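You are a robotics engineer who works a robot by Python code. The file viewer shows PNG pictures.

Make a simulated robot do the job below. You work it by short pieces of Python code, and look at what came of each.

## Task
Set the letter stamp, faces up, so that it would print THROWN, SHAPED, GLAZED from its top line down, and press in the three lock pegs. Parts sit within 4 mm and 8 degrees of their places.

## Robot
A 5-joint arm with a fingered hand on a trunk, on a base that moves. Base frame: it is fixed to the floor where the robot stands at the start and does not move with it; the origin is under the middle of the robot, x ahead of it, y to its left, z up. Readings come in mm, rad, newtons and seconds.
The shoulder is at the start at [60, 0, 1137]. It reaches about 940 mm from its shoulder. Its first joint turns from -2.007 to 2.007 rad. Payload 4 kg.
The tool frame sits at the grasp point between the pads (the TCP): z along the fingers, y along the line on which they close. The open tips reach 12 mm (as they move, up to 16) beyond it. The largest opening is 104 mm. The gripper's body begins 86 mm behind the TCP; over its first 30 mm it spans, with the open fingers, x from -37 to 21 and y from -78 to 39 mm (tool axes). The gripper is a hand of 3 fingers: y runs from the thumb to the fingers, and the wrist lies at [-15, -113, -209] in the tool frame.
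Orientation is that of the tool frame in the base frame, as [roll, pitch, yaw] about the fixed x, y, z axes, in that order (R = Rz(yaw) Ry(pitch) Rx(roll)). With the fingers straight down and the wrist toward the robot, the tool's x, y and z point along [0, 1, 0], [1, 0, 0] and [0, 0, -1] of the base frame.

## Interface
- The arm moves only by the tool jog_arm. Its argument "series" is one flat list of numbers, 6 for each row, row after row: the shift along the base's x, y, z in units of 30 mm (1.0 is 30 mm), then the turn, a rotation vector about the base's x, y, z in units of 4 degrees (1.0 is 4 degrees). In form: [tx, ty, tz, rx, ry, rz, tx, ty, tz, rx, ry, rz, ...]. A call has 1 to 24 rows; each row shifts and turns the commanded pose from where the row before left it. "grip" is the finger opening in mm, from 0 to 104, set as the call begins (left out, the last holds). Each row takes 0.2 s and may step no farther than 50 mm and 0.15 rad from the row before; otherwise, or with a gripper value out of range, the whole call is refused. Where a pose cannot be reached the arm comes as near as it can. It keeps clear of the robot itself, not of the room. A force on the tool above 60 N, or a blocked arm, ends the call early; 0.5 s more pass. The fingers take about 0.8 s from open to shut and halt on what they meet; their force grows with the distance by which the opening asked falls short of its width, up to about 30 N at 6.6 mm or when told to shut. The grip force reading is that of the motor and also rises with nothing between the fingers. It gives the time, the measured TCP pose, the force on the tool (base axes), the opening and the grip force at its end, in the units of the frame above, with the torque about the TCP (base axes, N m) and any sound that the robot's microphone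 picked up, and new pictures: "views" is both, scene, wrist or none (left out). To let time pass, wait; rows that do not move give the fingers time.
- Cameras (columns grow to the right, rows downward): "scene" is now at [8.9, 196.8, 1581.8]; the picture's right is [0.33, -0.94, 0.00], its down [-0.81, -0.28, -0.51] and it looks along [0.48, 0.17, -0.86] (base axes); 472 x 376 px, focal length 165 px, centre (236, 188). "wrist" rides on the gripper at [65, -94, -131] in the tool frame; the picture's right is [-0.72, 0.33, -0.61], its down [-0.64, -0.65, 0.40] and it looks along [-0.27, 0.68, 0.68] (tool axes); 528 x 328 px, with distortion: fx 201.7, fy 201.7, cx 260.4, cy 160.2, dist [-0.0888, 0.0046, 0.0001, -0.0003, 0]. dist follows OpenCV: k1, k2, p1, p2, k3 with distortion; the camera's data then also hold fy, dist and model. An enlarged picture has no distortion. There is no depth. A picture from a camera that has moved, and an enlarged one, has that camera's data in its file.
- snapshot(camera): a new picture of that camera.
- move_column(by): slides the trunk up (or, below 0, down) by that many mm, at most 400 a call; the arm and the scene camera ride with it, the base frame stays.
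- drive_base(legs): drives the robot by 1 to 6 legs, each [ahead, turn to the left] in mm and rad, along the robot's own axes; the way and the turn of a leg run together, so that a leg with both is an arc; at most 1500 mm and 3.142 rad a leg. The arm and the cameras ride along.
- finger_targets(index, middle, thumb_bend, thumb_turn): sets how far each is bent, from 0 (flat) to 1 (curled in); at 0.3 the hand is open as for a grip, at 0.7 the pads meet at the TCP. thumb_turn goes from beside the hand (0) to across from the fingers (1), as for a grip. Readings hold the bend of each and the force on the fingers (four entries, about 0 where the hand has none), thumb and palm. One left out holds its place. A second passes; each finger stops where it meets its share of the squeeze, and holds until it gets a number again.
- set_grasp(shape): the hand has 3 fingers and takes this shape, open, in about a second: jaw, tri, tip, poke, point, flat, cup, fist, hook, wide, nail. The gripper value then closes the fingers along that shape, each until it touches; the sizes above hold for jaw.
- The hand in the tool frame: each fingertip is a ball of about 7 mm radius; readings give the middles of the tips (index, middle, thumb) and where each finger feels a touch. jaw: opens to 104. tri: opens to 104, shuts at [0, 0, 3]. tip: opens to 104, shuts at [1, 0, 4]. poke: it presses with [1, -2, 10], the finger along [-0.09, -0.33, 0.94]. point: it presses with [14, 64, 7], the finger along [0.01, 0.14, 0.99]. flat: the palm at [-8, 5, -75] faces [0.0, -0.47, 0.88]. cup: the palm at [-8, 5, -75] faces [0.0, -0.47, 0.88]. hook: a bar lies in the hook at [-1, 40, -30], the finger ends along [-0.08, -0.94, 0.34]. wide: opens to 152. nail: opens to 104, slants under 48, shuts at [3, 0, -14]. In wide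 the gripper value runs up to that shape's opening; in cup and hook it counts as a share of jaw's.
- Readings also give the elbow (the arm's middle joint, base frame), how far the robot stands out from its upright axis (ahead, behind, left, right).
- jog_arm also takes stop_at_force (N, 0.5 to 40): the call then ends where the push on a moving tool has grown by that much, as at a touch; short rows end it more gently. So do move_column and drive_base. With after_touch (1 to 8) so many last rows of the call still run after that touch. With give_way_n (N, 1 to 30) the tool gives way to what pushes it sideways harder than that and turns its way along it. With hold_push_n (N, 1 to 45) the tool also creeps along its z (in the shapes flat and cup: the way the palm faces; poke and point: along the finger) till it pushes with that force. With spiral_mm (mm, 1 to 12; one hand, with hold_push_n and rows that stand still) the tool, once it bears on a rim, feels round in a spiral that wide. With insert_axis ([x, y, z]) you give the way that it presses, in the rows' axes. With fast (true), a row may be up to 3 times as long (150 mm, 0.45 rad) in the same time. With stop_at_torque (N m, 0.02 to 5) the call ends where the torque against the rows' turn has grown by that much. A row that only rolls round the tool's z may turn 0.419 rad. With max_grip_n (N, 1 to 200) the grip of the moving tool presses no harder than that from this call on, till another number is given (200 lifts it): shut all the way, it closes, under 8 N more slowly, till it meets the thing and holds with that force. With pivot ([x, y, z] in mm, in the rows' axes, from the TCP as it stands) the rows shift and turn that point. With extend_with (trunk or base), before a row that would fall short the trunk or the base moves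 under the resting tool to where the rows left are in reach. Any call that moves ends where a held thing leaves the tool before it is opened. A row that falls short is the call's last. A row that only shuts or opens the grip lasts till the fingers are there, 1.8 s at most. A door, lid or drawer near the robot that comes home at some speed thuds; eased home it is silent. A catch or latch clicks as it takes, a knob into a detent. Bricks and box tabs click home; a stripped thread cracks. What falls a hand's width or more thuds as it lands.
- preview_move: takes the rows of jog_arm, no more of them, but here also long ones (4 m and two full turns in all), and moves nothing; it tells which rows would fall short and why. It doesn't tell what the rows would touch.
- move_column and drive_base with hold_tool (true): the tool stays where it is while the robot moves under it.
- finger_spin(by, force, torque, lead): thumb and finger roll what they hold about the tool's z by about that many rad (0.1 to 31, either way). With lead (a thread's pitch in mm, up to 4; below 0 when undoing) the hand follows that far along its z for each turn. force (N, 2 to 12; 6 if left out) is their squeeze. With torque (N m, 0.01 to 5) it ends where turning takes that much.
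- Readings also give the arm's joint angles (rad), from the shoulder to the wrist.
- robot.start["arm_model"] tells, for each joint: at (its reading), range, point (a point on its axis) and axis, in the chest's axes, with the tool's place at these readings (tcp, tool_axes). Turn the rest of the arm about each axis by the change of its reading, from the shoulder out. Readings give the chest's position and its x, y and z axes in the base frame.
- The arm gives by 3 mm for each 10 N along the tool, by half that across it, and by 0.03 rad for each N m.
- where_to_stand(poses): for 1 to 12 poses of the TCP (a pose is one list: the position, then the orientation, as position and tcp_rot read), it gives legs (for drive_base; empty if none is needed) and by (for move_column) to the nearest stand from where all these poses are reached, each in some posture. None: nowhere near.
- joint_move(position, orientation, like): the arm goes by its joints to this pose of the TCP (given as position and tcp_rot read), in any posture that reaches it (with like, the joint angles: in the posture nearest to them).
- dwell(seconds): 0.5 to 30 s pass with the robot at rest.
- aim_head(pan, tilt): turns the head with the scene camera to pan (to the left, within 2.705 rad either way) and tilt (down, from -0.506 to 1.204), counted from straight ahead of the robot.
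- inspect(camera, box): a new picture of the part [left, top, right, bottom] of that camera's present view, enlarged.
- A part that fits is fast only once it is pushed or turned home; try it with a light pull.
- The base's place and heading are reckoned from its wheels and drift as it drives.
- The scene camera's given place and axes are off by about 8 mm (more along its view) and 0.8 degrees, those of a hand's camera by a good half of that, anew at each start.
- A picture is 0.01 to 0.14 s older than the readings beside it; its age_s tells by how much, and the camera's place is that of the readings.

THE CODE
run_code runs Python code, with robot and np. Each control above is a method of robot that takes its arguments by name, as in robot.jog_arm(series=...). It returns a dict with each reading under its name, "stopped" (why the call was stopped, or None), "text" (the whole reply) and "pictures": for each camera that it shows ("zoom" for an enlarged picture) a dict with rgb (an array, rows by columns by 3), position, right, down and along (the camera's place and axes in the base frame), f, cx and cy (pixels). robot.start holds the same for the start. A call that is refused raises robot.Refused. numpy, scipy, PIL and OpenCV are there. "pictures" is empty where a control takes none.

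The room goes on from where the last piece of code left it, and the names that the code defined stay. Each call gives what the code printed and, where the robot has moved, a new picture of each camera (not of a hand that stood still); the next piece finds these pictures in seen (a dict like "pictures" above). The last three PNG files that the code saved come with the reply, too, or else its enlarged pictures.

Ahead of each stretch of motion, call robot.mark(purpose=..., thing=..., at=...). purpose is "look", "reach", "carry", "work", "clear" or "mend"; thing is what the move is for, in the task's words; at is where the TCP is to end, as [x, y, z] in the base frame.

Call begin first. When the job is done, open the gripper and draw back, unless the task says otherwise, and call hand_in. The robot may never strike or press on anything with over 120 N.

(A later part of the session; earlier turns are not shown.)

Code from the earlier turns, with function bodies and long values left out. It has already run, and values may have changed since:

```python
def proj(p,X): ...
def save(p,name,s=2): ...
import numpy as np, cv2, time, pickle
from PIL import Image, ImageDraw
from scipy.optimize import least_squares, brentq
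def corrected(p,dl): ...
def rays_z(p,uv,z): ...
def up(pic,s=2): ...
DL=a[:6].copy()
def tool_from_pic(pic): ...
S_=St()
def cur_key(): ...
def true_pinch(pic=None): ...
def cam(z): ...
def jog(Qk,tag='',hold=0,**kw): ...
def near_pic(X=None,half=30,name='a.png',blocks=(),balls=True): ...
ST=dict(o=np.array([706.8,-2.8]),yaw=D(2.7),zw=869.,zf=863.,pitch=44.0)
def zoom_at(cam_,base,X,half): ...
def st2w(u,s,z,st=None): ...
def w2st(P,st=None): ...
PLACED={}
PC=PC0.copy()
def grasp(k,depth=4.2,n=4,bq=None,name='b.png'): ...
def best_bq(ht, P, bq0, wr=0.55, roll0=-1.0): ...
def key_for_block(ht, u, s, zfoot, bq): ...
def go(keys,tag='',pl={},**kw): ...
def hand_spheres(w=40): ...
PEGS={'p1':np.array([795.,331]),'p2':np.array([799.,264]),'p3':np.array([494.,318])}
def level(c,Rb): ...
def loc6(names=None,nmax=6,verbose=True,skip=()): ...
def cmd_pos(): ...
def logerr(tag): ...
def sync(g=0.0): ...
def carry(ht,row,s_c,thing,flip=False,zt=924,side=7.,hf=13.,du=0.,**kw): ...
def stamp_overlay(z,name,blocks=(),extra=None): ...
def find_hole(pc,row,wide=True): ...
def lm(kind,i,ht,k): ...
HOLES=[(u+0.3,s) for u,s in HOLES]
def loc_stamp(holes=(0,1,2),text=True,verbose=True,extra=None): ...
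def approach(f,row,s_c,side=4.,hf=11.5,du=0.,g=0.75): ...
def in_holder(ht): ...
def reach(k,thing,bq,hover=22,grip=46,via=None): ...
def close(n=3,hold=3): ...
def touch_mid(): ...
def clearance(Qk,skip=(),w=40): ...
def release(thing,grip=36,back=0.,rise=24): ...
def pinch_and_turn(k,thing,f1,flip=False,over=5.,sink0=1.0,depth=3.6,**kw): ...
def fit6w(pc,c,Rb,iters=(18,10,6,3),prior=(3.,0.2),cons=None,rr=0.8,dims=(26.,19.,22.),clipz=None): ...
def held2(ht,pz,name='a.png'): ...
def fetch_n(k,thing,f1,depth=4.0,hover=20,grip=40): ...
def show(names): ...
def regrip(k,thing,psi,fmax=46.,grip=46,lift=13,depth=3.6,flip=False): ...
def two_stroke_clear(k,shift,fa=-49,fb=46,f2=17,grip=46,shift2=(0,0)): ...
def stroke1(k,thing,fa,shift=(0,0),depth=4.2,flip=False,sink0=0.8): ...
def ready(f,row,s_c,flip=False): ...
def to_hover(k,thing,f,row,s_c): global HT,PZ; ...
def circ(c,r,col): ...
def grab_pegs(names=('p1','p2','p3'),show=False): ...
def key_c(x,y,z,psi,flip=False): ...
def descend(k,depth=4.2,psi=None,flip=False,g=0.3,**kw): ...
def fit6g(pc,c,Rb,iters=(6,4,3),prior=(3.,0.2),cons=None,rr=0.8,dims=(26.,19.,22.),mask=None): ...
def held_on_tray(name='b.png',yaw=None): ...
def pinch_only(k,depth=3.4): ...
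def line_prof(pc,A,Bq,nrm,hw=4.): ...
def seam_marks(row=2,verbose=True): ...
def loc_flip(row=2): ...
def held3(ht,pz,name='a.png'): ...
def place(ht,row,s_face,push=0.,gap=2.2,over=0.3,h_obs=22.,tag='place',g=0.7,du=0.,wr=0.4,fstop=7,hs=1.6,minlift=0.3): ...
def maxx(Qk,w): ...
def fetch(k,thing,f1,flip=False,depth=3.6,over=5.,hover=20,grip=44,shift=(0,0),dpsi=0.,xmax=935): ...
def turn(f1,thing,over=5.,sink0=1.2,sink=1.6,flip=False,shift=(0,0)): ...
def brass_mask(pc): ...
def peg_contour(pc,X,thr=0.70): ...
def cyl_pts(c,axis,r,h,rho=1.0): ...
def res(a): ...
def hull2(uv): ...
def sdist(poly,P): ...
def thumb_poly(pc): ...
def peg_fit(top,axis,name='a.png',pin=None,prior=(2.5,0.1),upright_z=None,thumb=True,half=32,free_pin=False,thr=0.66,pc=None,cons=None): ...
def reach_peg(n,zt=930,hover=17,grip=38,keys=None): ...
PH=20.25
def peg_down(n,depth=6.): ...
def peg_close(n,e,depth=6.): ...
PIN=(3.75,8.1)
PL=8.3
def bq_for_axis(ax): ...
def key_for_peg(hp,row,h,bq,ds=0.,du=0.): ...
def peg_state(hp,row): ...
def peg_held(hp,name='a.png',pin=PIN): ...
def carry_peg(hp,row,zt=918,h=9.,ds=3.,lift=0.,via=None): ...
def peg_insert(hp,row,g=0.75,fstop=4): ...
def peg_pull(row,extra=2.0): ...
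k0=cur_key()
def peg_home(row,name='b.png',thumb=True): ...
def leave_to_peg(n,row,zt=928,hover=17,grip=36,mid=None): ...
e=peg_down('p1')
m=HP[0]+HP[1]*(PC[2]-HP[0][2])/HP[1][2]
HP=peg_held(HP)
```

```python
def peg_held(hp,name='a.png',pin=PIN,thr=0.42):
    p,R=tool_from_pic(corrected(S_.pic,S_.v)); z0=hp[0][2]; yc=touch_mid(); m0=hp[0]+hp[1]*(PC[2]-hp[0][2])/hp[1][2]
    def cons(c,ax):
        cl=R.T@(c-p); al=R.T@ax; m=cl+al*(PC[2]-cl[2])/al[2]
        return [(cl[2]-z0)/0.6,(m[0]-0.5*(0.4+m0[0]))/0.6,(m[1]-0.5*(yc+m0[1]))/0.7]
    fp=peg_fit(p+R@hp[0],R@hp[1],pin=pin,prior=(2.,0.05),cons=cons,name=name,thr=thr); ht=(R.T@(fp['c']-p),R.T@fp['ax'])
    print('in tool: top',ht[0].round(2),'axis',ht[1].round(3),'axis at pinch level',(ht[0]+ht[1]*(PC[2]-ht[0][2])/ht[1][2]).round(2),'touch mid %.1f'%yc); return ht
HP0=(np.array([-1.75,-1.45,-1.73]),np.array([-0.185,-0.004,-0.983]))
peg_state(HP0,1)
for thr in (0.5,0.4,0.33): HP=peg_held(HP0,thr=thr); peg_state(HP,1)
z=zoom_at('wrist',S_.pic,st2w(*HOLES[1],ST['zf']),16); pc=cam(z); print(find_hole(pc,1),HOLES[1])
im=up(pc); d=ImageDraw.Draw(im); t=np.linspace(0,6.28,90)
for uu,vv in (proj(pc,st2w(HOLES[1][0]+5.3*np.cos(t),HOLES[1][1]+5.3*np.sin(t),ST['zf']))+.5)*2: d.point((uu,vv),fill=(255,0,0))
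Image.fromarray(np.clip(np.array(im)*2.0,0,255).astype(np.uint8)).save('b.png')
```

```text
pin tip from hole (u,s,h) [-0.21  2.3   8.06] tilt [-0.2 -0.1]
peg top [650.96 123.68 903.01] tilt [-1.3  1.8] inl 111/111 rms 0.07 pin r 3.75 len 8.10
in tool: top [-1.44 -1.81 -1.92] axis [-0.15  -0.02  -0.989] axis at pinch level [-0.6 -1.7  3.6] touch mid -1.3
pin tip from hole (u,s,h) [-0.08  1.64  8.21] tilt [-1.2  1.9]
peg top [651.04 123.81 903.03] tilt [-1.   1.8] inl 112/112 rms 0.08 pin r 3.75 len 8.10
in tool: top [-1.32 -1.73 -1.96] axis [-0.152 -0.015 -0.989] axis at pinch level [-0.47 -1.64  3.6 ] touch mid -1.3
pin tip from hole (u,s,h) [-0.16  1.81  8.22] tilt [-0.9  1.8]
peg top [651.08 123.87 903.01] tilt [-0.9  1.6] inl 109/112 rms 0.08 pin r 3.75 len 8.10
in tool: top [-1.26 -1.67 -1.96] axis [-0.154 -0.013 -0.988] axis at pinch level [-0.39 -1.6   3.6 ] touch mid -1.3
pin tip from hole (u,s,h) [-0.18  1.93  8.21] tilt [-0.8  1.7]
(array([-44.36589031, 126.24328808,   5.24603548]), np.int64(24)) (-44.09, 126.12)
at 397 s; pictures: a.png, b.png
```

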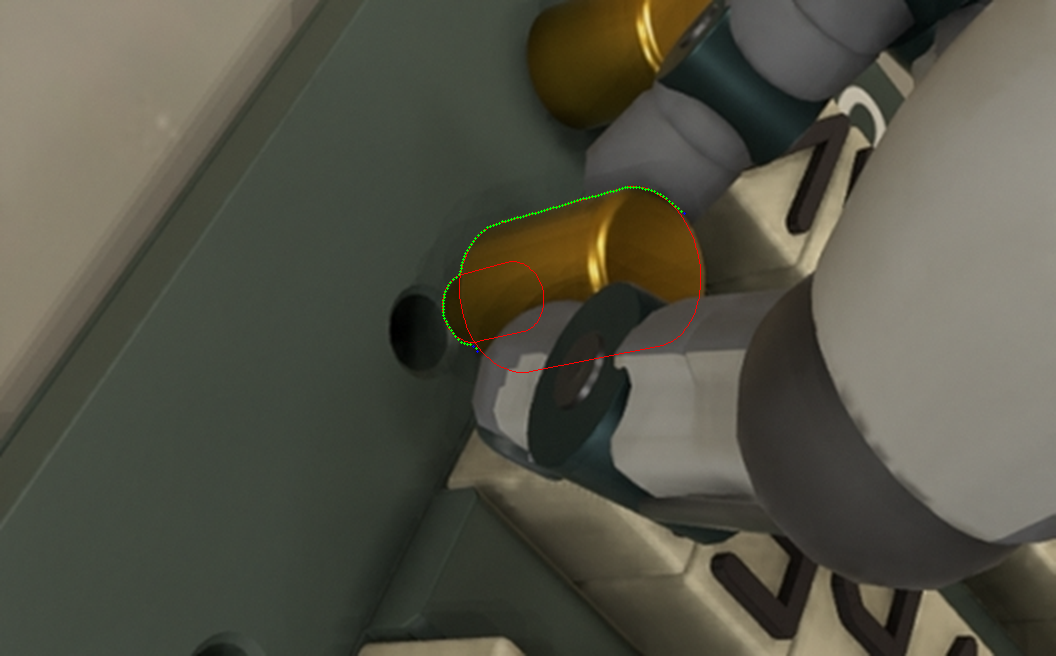

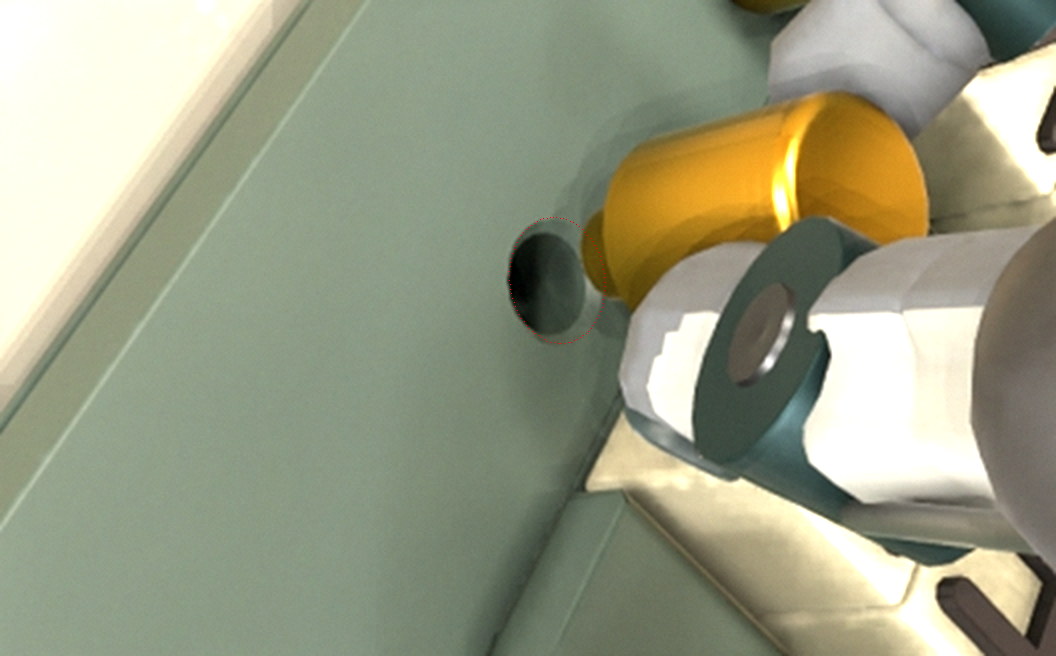

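```python
ax=HP0[1]+HP[1]; HP=((HP0[0]+HP[0])/2,ax/np.linalg.norm(ax))
def peg_insert(hp,row,g=0.75,fstop=4,du=-0.5,ds=0.):
    sync(g); bq=bq_for_axis(hp[1]); h0=peg_state(hp,row)[2]
    hs=[h for h in (7.,4.6,2.6,1.0,-0.4,-1.8,-3.4,-5.2,-7,-8.6) if h<h0-1.5]
    r=jog([key_for_peg(hp,row,h,bq,du=du,ds=ds) for h in hs],'insert',hold=1,stop_at_force=fstop); return r
r=peg_insert(HP,1,g=0.6,du=-0.6,ds=0.1); loc_stamp(holes=(2,)); peg_state(HP,1); near_pic(half=30)
```

```text
pin tip from hole (u,s,h) [-0.19  2.12  8.14] tilt [-0.5  0.8]
insert n10 t 399.3 pinch [651.4 121.  886.8] err cam [ 0.2 -1.2  6.3] read [ 0.1 -0.3  5.9] rerr [-0.05 -0.22 -0.08] F [0.2, 0.7, 0.4] w 10.4 ff 5.4 [5.4, 0.0, 0.0, 0.1, 5.9, 0.0] tips [0.2, 11.8, 4.0] [-0.5, -15.4, 3.2] STOP stopped in row 8: the force on the tool changed by as much as was asked; the commanded pose now lies on the row's line, as far along as the tool got ['touch: [[0.0, 7.7, 4.1], -, [0.4, -10.1, 3.1]]', "stopped in row 8: the force on the tool changed by as much as was asked; the commanded pose now lies on the row's line, as far along as the tool got"]
loc ['h2'] [-0.57 -0.2  -0.05] [ 0.   -0.01  0.01] res 0.1 0.03 pinch [-44.56 126.5  886.49] err [ 0.02 -0.68  5.97]
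pin tip from hole (u,s,h) [-0.49 -0.6  -2.63] tilt [-0.2  0.1]
at 399 s; pictures: scene, wrist, a.png
```

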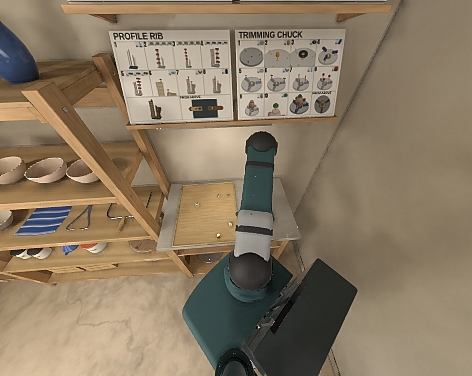

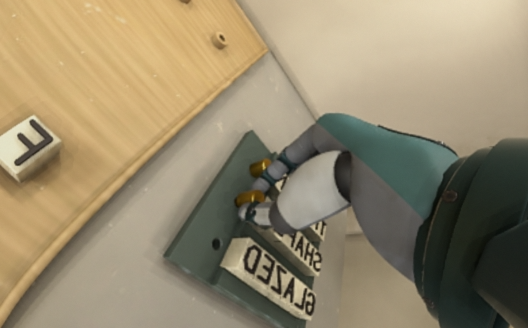

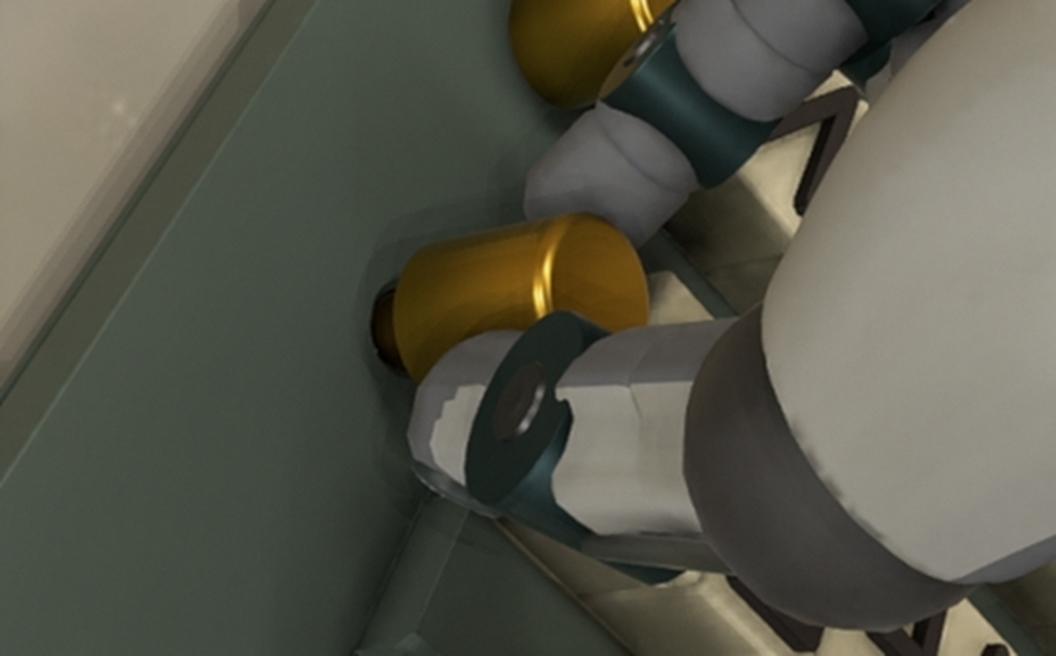

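```python
def peg_press(hp,row,du=0.,ds=0.,gn=12):
    tip=peg_state(hp,row); robot.mark(purpose='work',thing='press in the lock peg',at=list(st2w(*HOLES[row],ST['zf']+14)))
    sync(); k0=cur_key(); d=np.r_[st2w(du,ds,0)-st2w(0,0,0),0,0]; tot=tip[2]+PL+3.8
    hs=np.r_[0.2,np.linspace(0,tot,int(np.ceil(tot/1.45))+1)[1:]]
    return jog([k0+d+[0,0,-h,0,0] for h in hs],'press',hold=1,stop_at_force=14,grip=0,max_grip_n=gn)
r=peg_press(HP,1,du=-0.2,ds=0.4); loc_stamp(holes=(2,)); peg_state(HP,1); peg_home(1)
```

```text
pin tip from hole (u,s,h) [-0.49 -0.6  -2.63] tilt [-0.2  0.1]
press n9 t 401.4 pinch [652.8 120.9 879.7] err cam [ 1.7 -1.9  2.1] read [0.3 0.6 2.5] rerr [ 0.02 -0.47 -0.19] F [0.0, 0.6, 7.6] w 11.6 ff 12.1 [13.1, 0.1, 0.0, 0.0, 13.7, 0.0] tips [0.2, 11.8, 4.0] [-0.3, -14.0, 2.8]  ['touch: [[1.4, 7.8, 4.3], -, [0.0, -8.5, 2.3]]', 'heard: snap']
loc ['h2'] [-1.39 -0.04 -0.31] [-0.   -0.02  0.01] res 0.1 0.06 pinch [-43.75 126.82 878.81] err [ 0.94 -0.96  1.24]
pin tip from hole (u,s,h) [  0.41  -0.25 -10.31] tilt [-0.5 -0. ]
peg top [651.91 121.26 886.9 ] tilt [1.7 1.1] inl 100/100 rms 0.12 
top above plate 20.64
at 401 s; pictures: scene, wrist, b.png
```

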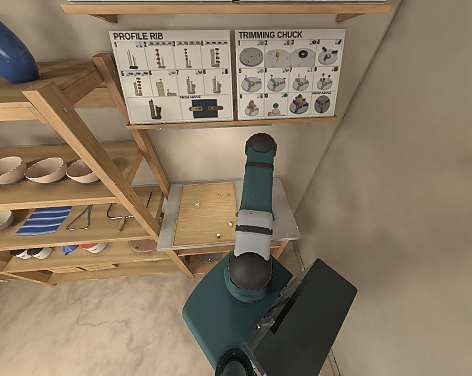

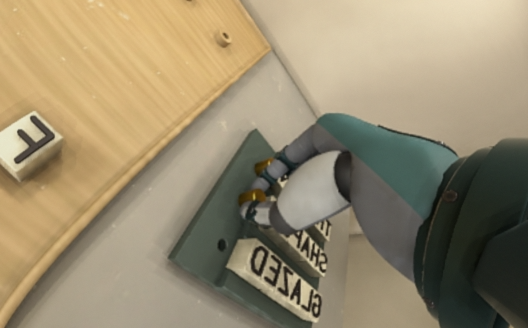

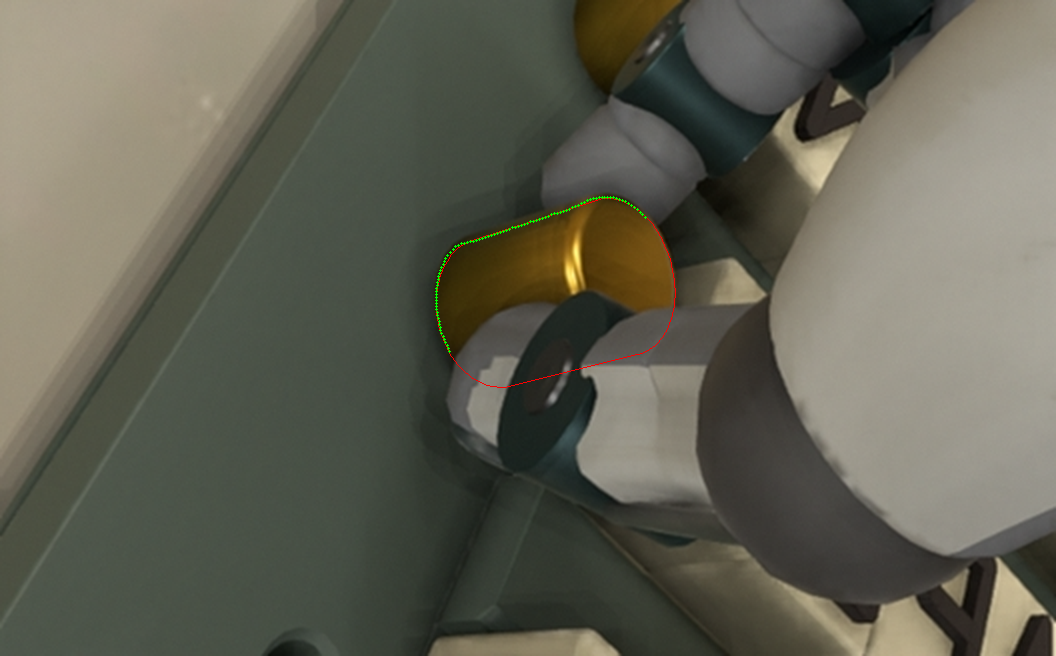

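```python
r=peg_pull(1,extra=2.4); loc_stamp(holes=(2,))
def peg_home(row,name='b.png',thumb=True):
    fp=peg_fit(st2w(*HOLES[row],ST['zf']+PH),[0,0,1],prior=(1.,0.01),name=name,thumb=thumb,thr=0.42,cons=lambda c,ax:(c[:2]-st2w(*HOLES[row],0)[:2])/0.2); print('top above plate %.2f'%(fp['c'][2]-ST['zf'])); return fp['c'][2]-ST['zf']
peg_home(1)
```

```text
pull n5 t 402.9 pinch [652.6 123.3 882.7] err cam [ 1.1 -0.2  0.1] read [ 0.5 -0.8 -1.7] rerr [-0.02 -0.27 -0.28] F [-0.1, 0.2, -2.7] w 11.6 ff 5.4 [3.6, 0.0, 0.0, 0.0, 4.0, 0.1] tips [0.5, 12.2, 3.7] [1.5, -16.8, 2.9]  ['mean force: [-1.12, -0.18, -1.96]', 'touch: [[0.2, 7.4, 4.3], -, [0.3, -9.3, 3.4]]']
loc ['h2'] [-0.43  0.45 -0.52] [-0.01 -0.01  0.  ] res 0.1 0.04 pinch [-44.   128.38 882.53] err [ 0.28 -0.08 -0.01]
peg top [652.19 121.73 886.76] tilt [ 0.2 -0.1] inl 84/98 rms 0.13 
top above plate 20.50
at 403 s; pictures: scene, wrist, b.png
```

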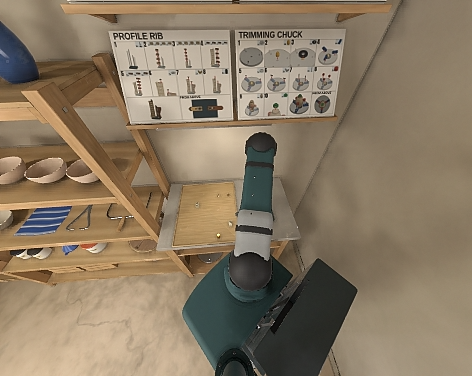

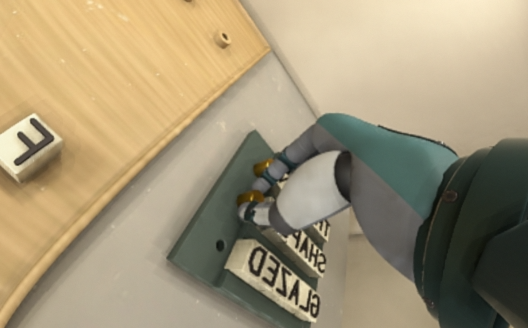

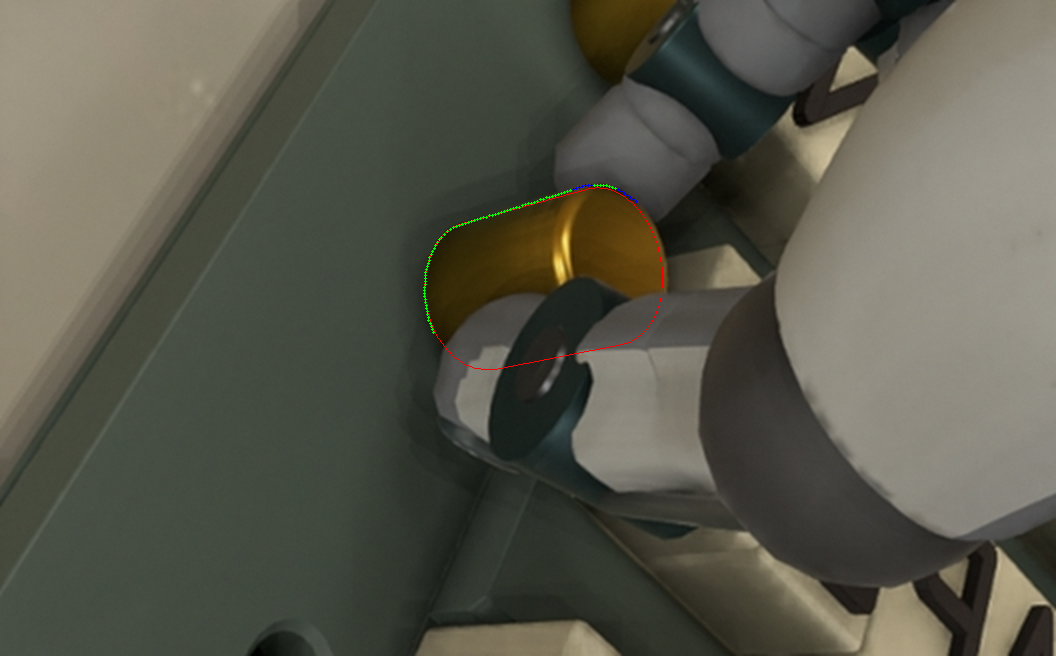

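```python
PEGS['h1']=st2w(*HOLES[1],0)[:2]
leave_to_peg('p3',1,grip=33); peg_home(0,'c.png')
reach_peg('p3',zt=917,hover=16)
e=peg_down('p3')
```

```text
release n5 t 404.4 pinch [651.1 125.9 907.4] err cam [-0.6  0.4 -0. ] read [-0.4  0.5  0.6] rerr [ 0.23 -0.38 -0.37] F [-0.4, 0.3, -0.3] w 27.1 ff 0.2 [0.1, 0.1, 0.0, 0.1, 0.1, 0.1] tips [0.0, 22.5, 3.6] [-0.9, -23.3, 2.6]  []
loc ['h2'] [ 0.51  0.44 -0.1 ] [-0.01  0.01 -0.01] res 0.1 0.03 pinch [-44.75 130.3  907.75] err [-0.82 -0.15  0.32]
peg top [651.92 121.57 887.92] tilt [ 1.  -0.3] inl 94/184 rms 0.13 
top above plate 21.66
peg top [695.79 123.55 886.01] tilt [0.8 0. ] inl 116/215 rms 0.10 
top above plate 19.74
{'floor': (38.9, 0)}
to p3 n9 t 406.8 pinch [491.7 317.4 905. ] err cam [ 0.7 -0.6 -0.7] read [ 1.2  0.6 -0.9] rerr [ 0.05 -0.07 -0.21] F [-1.0, 0.7, -0.1] w 34.0 ff 0.0 [0.0, 0.0, 0.0, 0.1, 0.1, 0.0] tips [-0.5, 26.2, 4.1] [0.0, -26.6, 3.1]  []
peg top [489.43 316.76 889.7 ] tilt [ 0. -0.] inl 211/211 rms 0.07 
pinch - peg top [ 2.3  0.6 15.2]
down n4 t 407.9 pinch [490.3 318.2 884.9] err cam [0.3 0.4 0.5] read [ 0.1 -1.1 -0.6] rerr [ 0.11 -0.02 -0.32] F [0.5, 0.0, -0.4] w 34.0 ff 0.2 [0.0, 0.0, 0.0, 0.1, 0.0, 0.0] tips [-0.5, 26.2, 4.1] [0.0, -26.6, 3.1]  []
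peg top [490.92 318.   889.71] tilt [0. 0.] inl 170/170 rms 0.13 
pinch - peg top: along -0.4 left 0.5 z -4.8
at 408 s; pictures: scene, wrist, b.png, c.png, a.png
```

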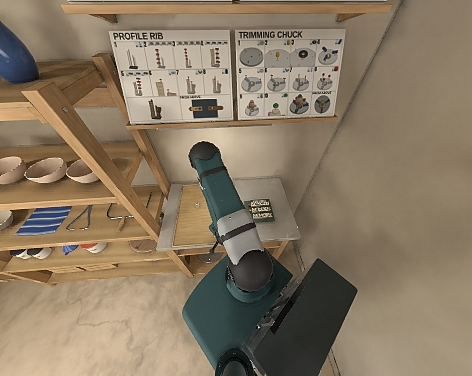

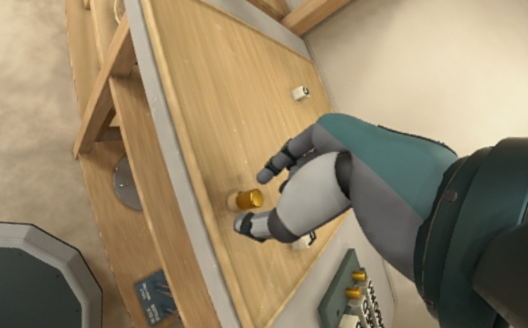

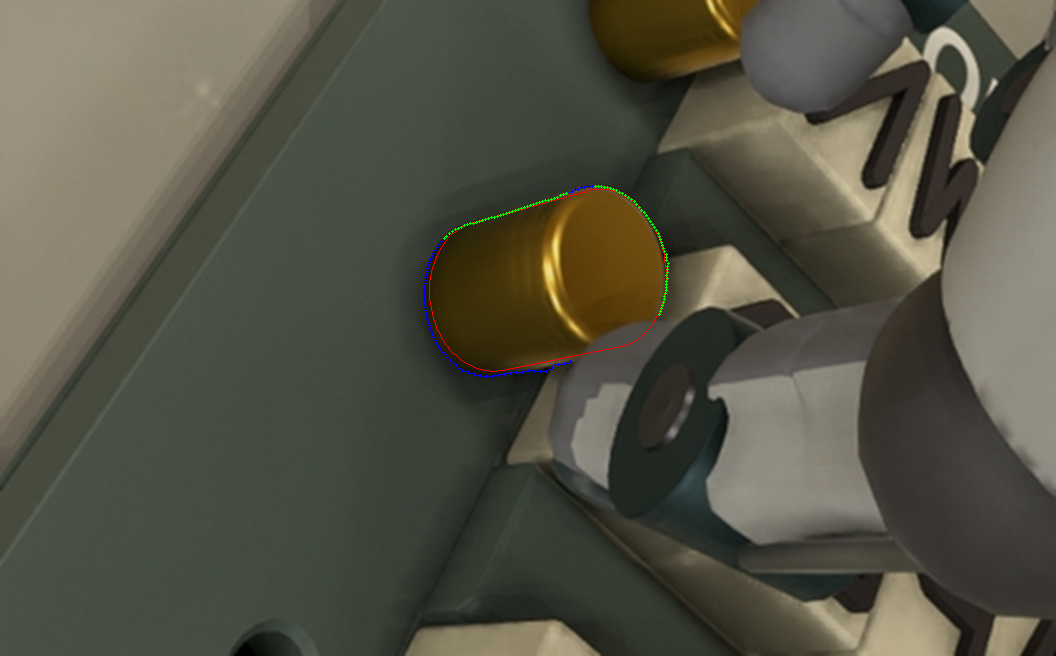

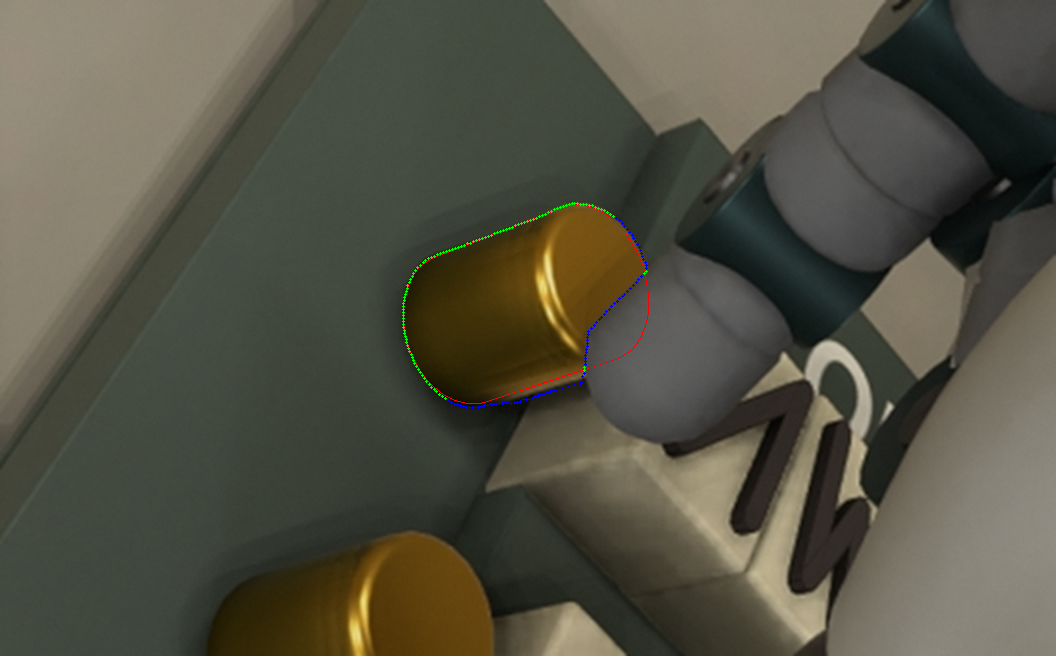

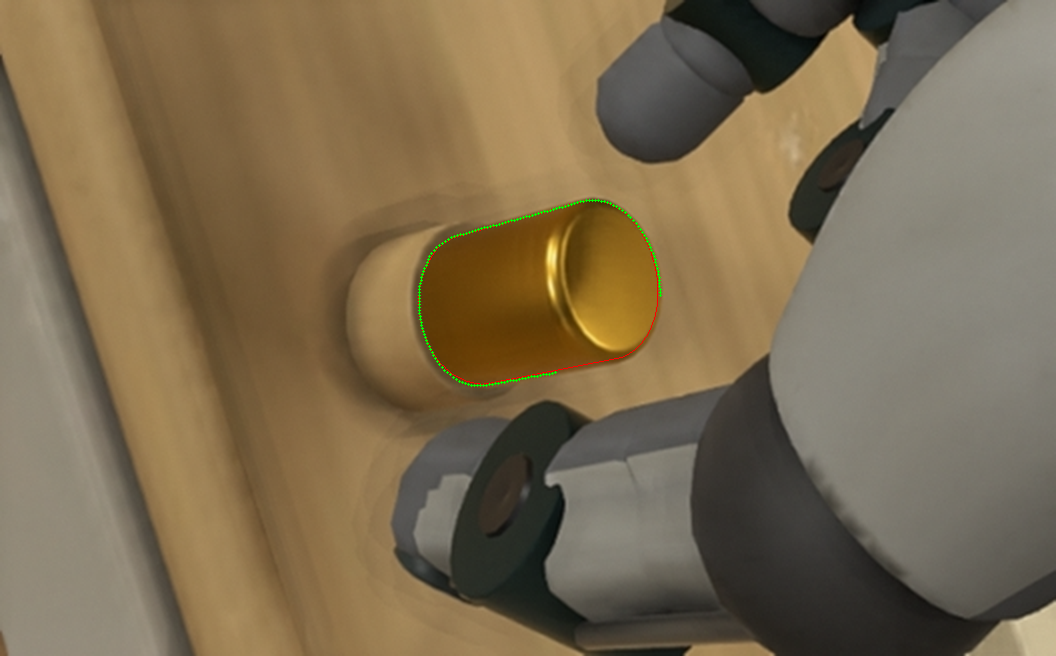

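```python
z=zoom_at('wrist',S_.pic,st2w(-25,126,ST['zf']+10),35); pc=cam(z); save(pc,'c.png',2)
for row in (0,1):
    fp=peg_fit(st2w(*HOLES[row],ST['zf']+PH),[0,0,1],prior=(3.,0.005),name='ab'[row]+'.png',thumb=False,thr=0.55,pc=pc,cons=lambda c,ax:[(w2st(c)[0]-HOLES[row][0])/0.1]); print(w2st(fp['c'])-[*HOLES[row],ST['zf']])
```

```text
peg top [695.9  124.78 884.82] tilt [ 0.1 -0.1] inl 110/152 rms 0.17 
[-5.65212759e-03  1.21883163e+00  1.85588298e+01]
peg top [651.69 123.35 885.98] tilt [0.3 0.2] inl 114/170 rms 0.13 
[9.29324303e-03 2.22074445e+00 1.97162290e+01]
at 408 s; pictures: c.png, a.png, b.png
```

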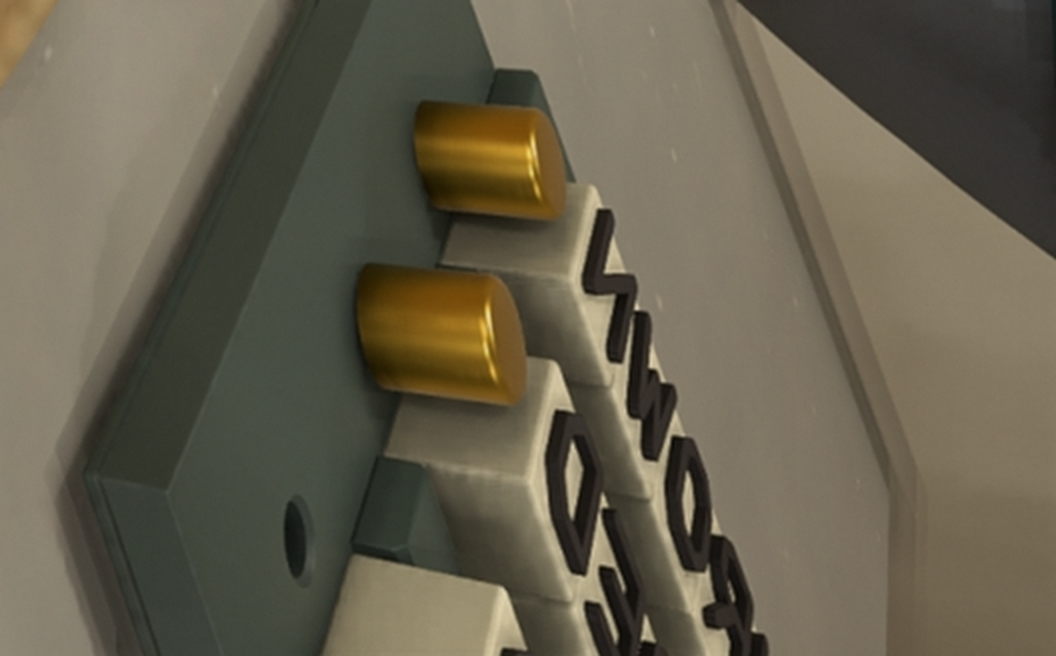

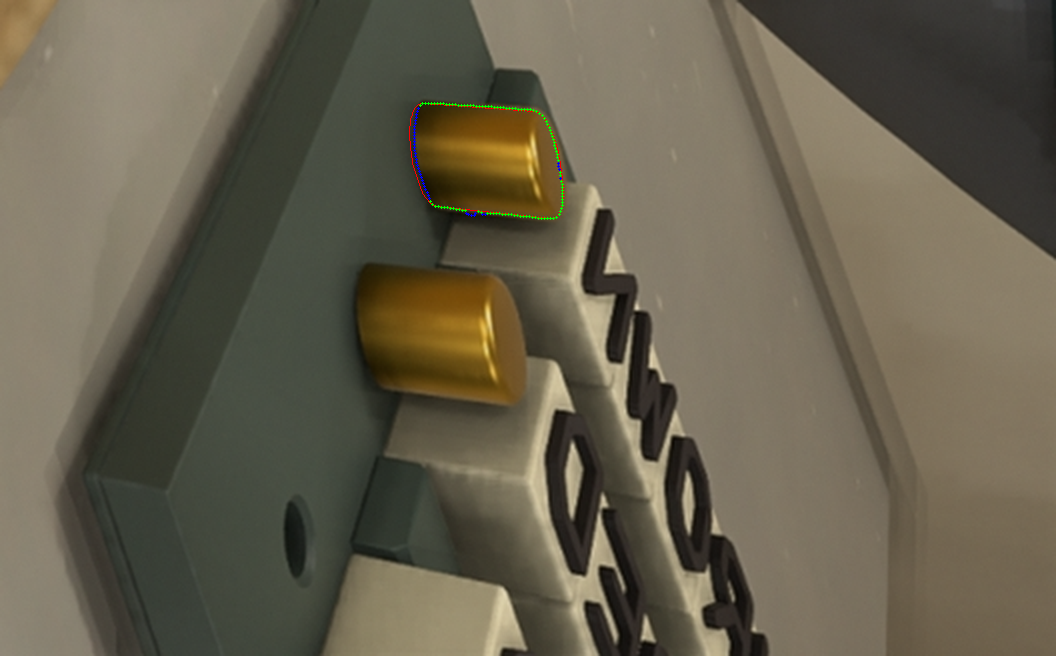

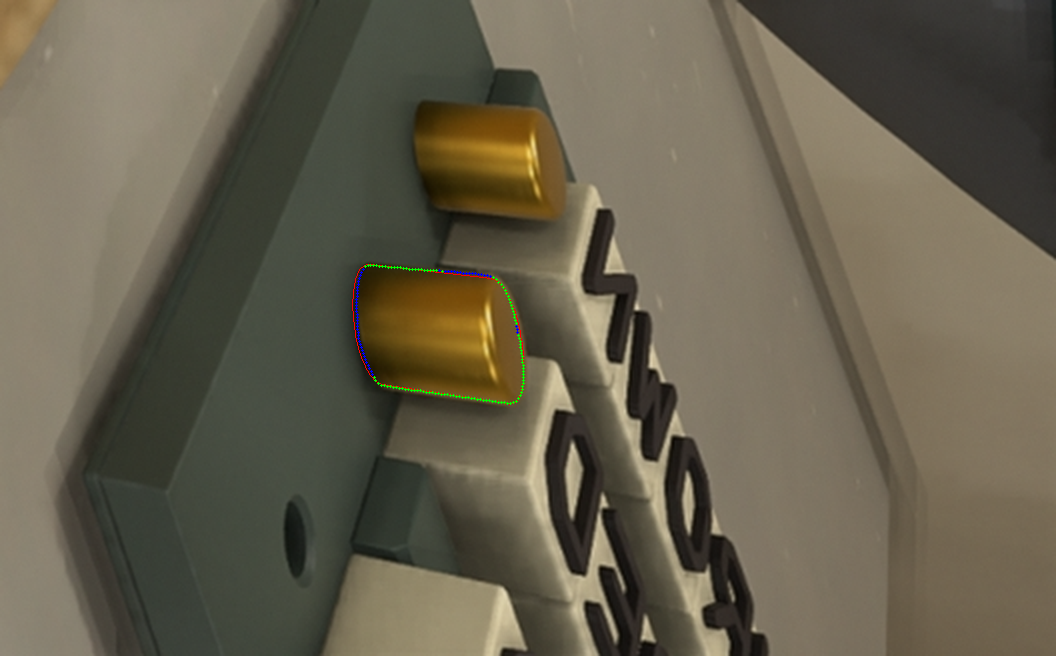

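```python
HP0=peg_close('p3',e)
m=HP0[0]+HP0[1]*(PC[2]-HP0[0][2])/HP0[1][2]; assert abs(m[0]-0.4)<1.8
del PEGS['p3']
carry_peg(HP0,2,lift=19,zt=912,h=8.5,ds=2.5); loc_stamp(holes=(2,)); peg_state(HP0,2); HP=peg_held(HP0,thr=0.4); peg_state(HP,2)
stamp_overlay(zoom_at('wrist',S_.pic,st2w(*HOLES[2],ST['zf']+10),40),'c.png',blocks=[PLACED['D1']])
```

```text
close n5 t 409.4 pinch [490.1 316.8 882.1] err cam [-0.2 -0.7 -1.3] read [ 0.8 -0.7 -1.1] rerr [ 0.03  0.   -0.32] F [-0.5, -0.3, 0.5] w 11.5 ff 4.7 [4.9, 0.0, 0.0, 0.1, 4.8, 0.1] tips [1.1, 11.8, 4.5] [0.0, -16.2, 3.7]  ['mean force: [0.24, 0.04, -0.08]', 'touch: [[1.6, 6.9, 4.1], -, [0.8, -11.0, 2.5]]']
peg top [488.77 316.74 889.6 ] tilt [0.1 0.5] inl 108/108 rms 0.04 
in tool: top [-0.18 -2.45 -3.92] axis [-0.167  0.007 -0.986] axis at pinch level [ 1.1  -2.51  3.6 ] touch mid -1.8
bq [ 51.5 -15.6] heading 1.7
{'floor': (29.1, 0), 'h1': (7.5, 1), '@D1': (7.0, 0)}
carry n12 t 412.1 pinch [610.1 120.1 896.2] err cam [ 1.4 -0.5  0.4] read [ 0.2 -1.1 -0.5] rerr [ 0.02 -0.1  -0.29] F [0.8, -0.6, -1.2] w 11.6 ff 5.2 [4.6, 0.0, 0.0, 0.0, 4.8, 0.0] tips [1.1, 11.8, 4.5] [0.0, -16.2, 3.7]  ['touch: [[1.1, 7.0, 3.6], -, [0.0, -9.3, 3.6]]']
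no landmarks
pin tip from hole (u,s,h) [1.4  1.9  8.91] tilt [-0.1 -0. ]
peg top [609.24 120.94 903.52] tilt [-0.1  0.7] inl 114/116 rms 0.08 pin r 3.75 len 8.10
in tool: top [ 0.07 -2.22 -3.75] axis [-0.154  0.008 -0.988] axis at pinch level [ 1.22 -2.28  3.6 ] touch mid -1.4
pin tip from hole (u,s,h) [1.61 1.74 8.71] tilt [-0.   0.7]
at 412 s; pictures: scene, wrist, a.png, c.png
```

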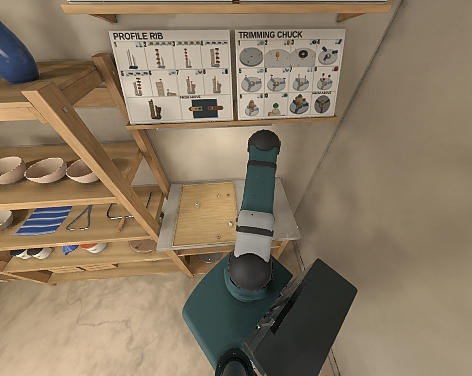

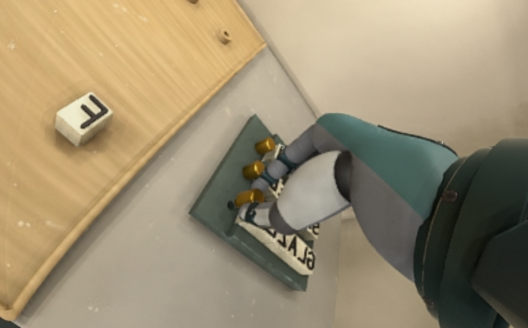

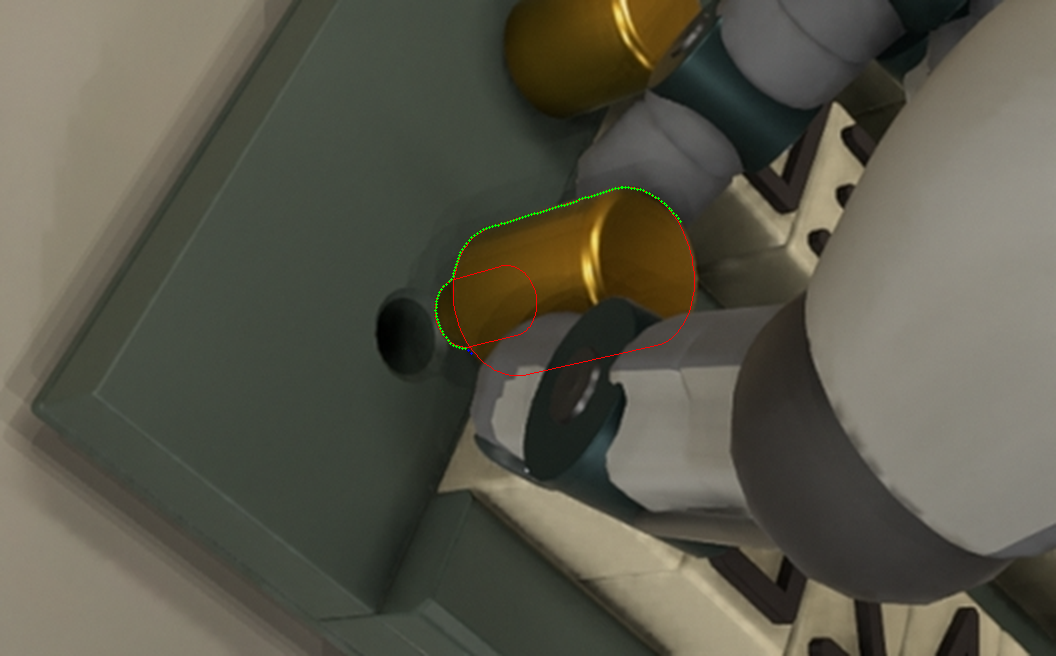

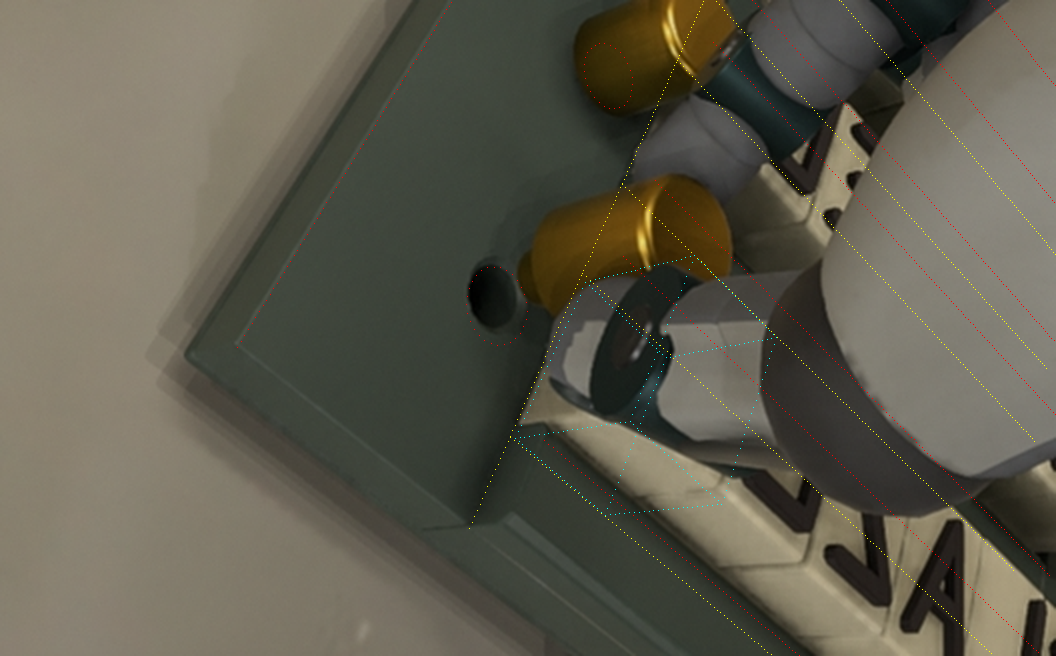

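```python
S_.v=np.zeros(6); X=st2w(*HOLES[2],ST['zf']); z=zoom_at('wrist',S_.pic,X,16); pc=cam(z); best=find_hole(pc,2); print(best,HOLES[2])
uv=proj(pc,st2w(*best[0][:2],ST['zf']))
def res(v): return np.r_[v[:3]/[1.3,1.3,1.5],v[3:]/0.002,(rays_z(corrected(z,DL+v),uv[None],X[2])[0,:2]-X[:2])/0.15]
S_.v=least_squares(res,np.zeros(6),x_scale=[1,1,1,.002,.002,.002]).x; print(S_.v.round(3))
peg_state(HP0,2); peg_state(HP,2); print(w2st(true_pinch())-w2st(S_.aim[:3]))
pc=cam(z); im=up(pc); d=ImageDraw.Draw(im); t=np.linspace(0,6.28,90)
for uu,vv in (proj(pc,st2w(HOLES[2][0]+5.3*np.cos(t),HOLES[2][1]+5.3*np.sin(t),ST['zf']))+.5)*2: d.point((uu,vv),fill=(255,0,0))
Image.fromarray(np.clip(np.array(im)*2.0,0,255).astype(np.uint8)).save('b.png')
stamp_overlay(zoom_at('wrist',S_.pic,st2w(-60,110,ST['zf']+10),60),'c.png',blocks=[PLACED['D1']])
```

```text
(array([-86.88137258, 126.88512936,   5.24963154]), np.int64(25)) (-88.19, 126.05)
[ 8.600e-02  1.329e+00 -3.790e-01 -1.000e-03  0.000e+00 -0.000e+00]
pin tip from hole (u,s,h) [0.19 1.02 8.8 ] tilt [-0.1 -0. ]
pin tip from hole (u,s,h) [0.4  0.85 8.6 ] tilt [-0.   0.7]
[ 0.15427889 -1.49140624  0.30154254]
at 412 s; pictures: b.png, c.png
```

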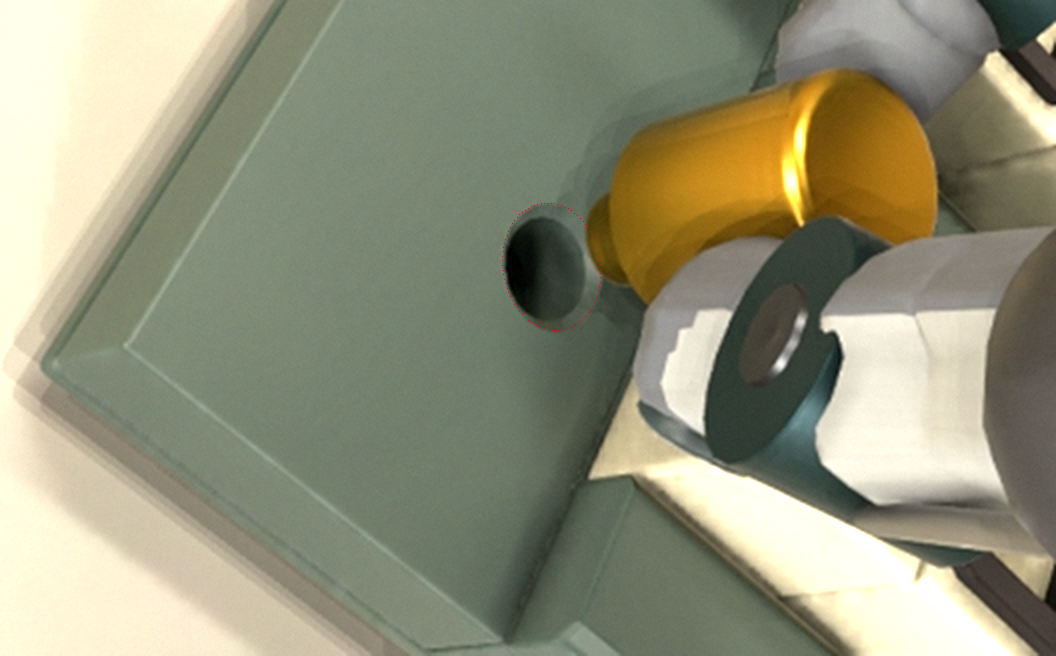

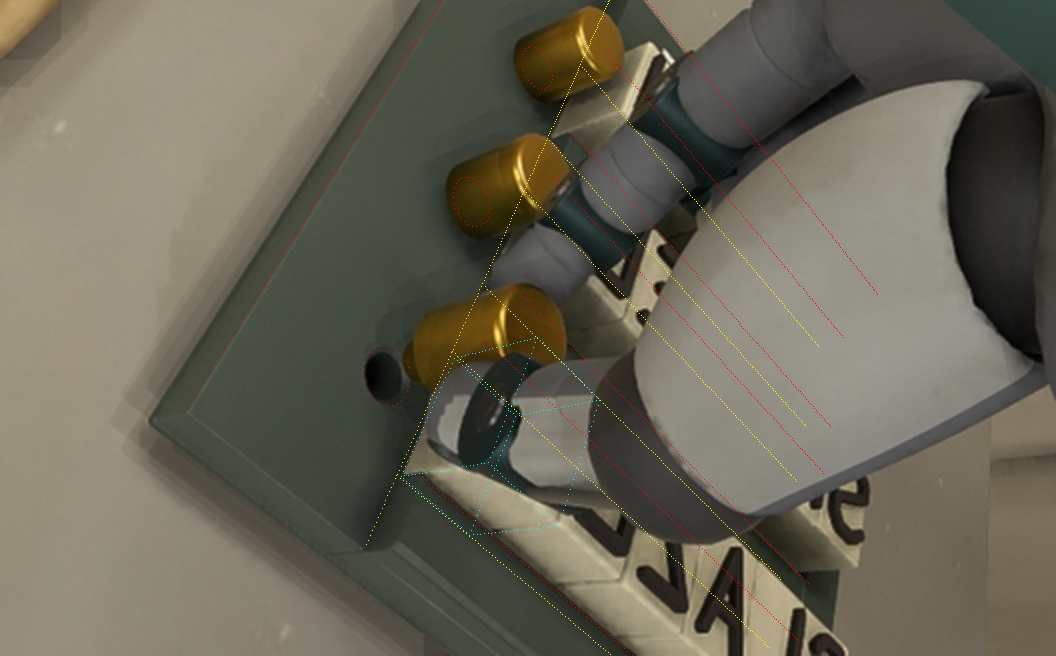

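```python
ax=HP0[1]+HP[1]; HP=((HP0[0]+HP[0])/2,ax/np.linalg.norm(ax))
r=peg_insert(HP,2,g=0.75,du=-0.4,ds=0.2); peg_state(HP,2); near_pic(half=30)
```

```text
pin tip from hole (u,s,h) [0.29 0.93 8.7 ] tilt [-0.1  0.4]
insert n11 t 414.4 pinch [609.2 119.2 884.6] err cam [0.8 1.  5.8] read [ 0.6 -0.1  6.7] rerr [-0.06 -0.03  0.05] F [-0.4, 0.3, -0.6] w 12.6 ff 4.8 [4.8, 0.1, 0.1, 0.0, 5.2, 0.0] tips [0.1, 12.5, 4.4] [0.0, -15.4, 3.0] STOP stopped in row 9: the force on the tool changed by as much as was asked; the commanded pose now lies on the row's line, as far along as the tool got ['touch: [[0.3, 6.7, 4.3], -, [-0.3, -9.3, 3.1]]', "stopped in row 9: the force on the tool changed by as much as was asked; the commanded pose now lies on the row's line, as far along as the tool got"]
pin tip from hole (u,s,h) [ 0.47  1.15 -2.81] tilt [-0.   0.1]
at 414 s; pictures: scene, wrist, a.png
```

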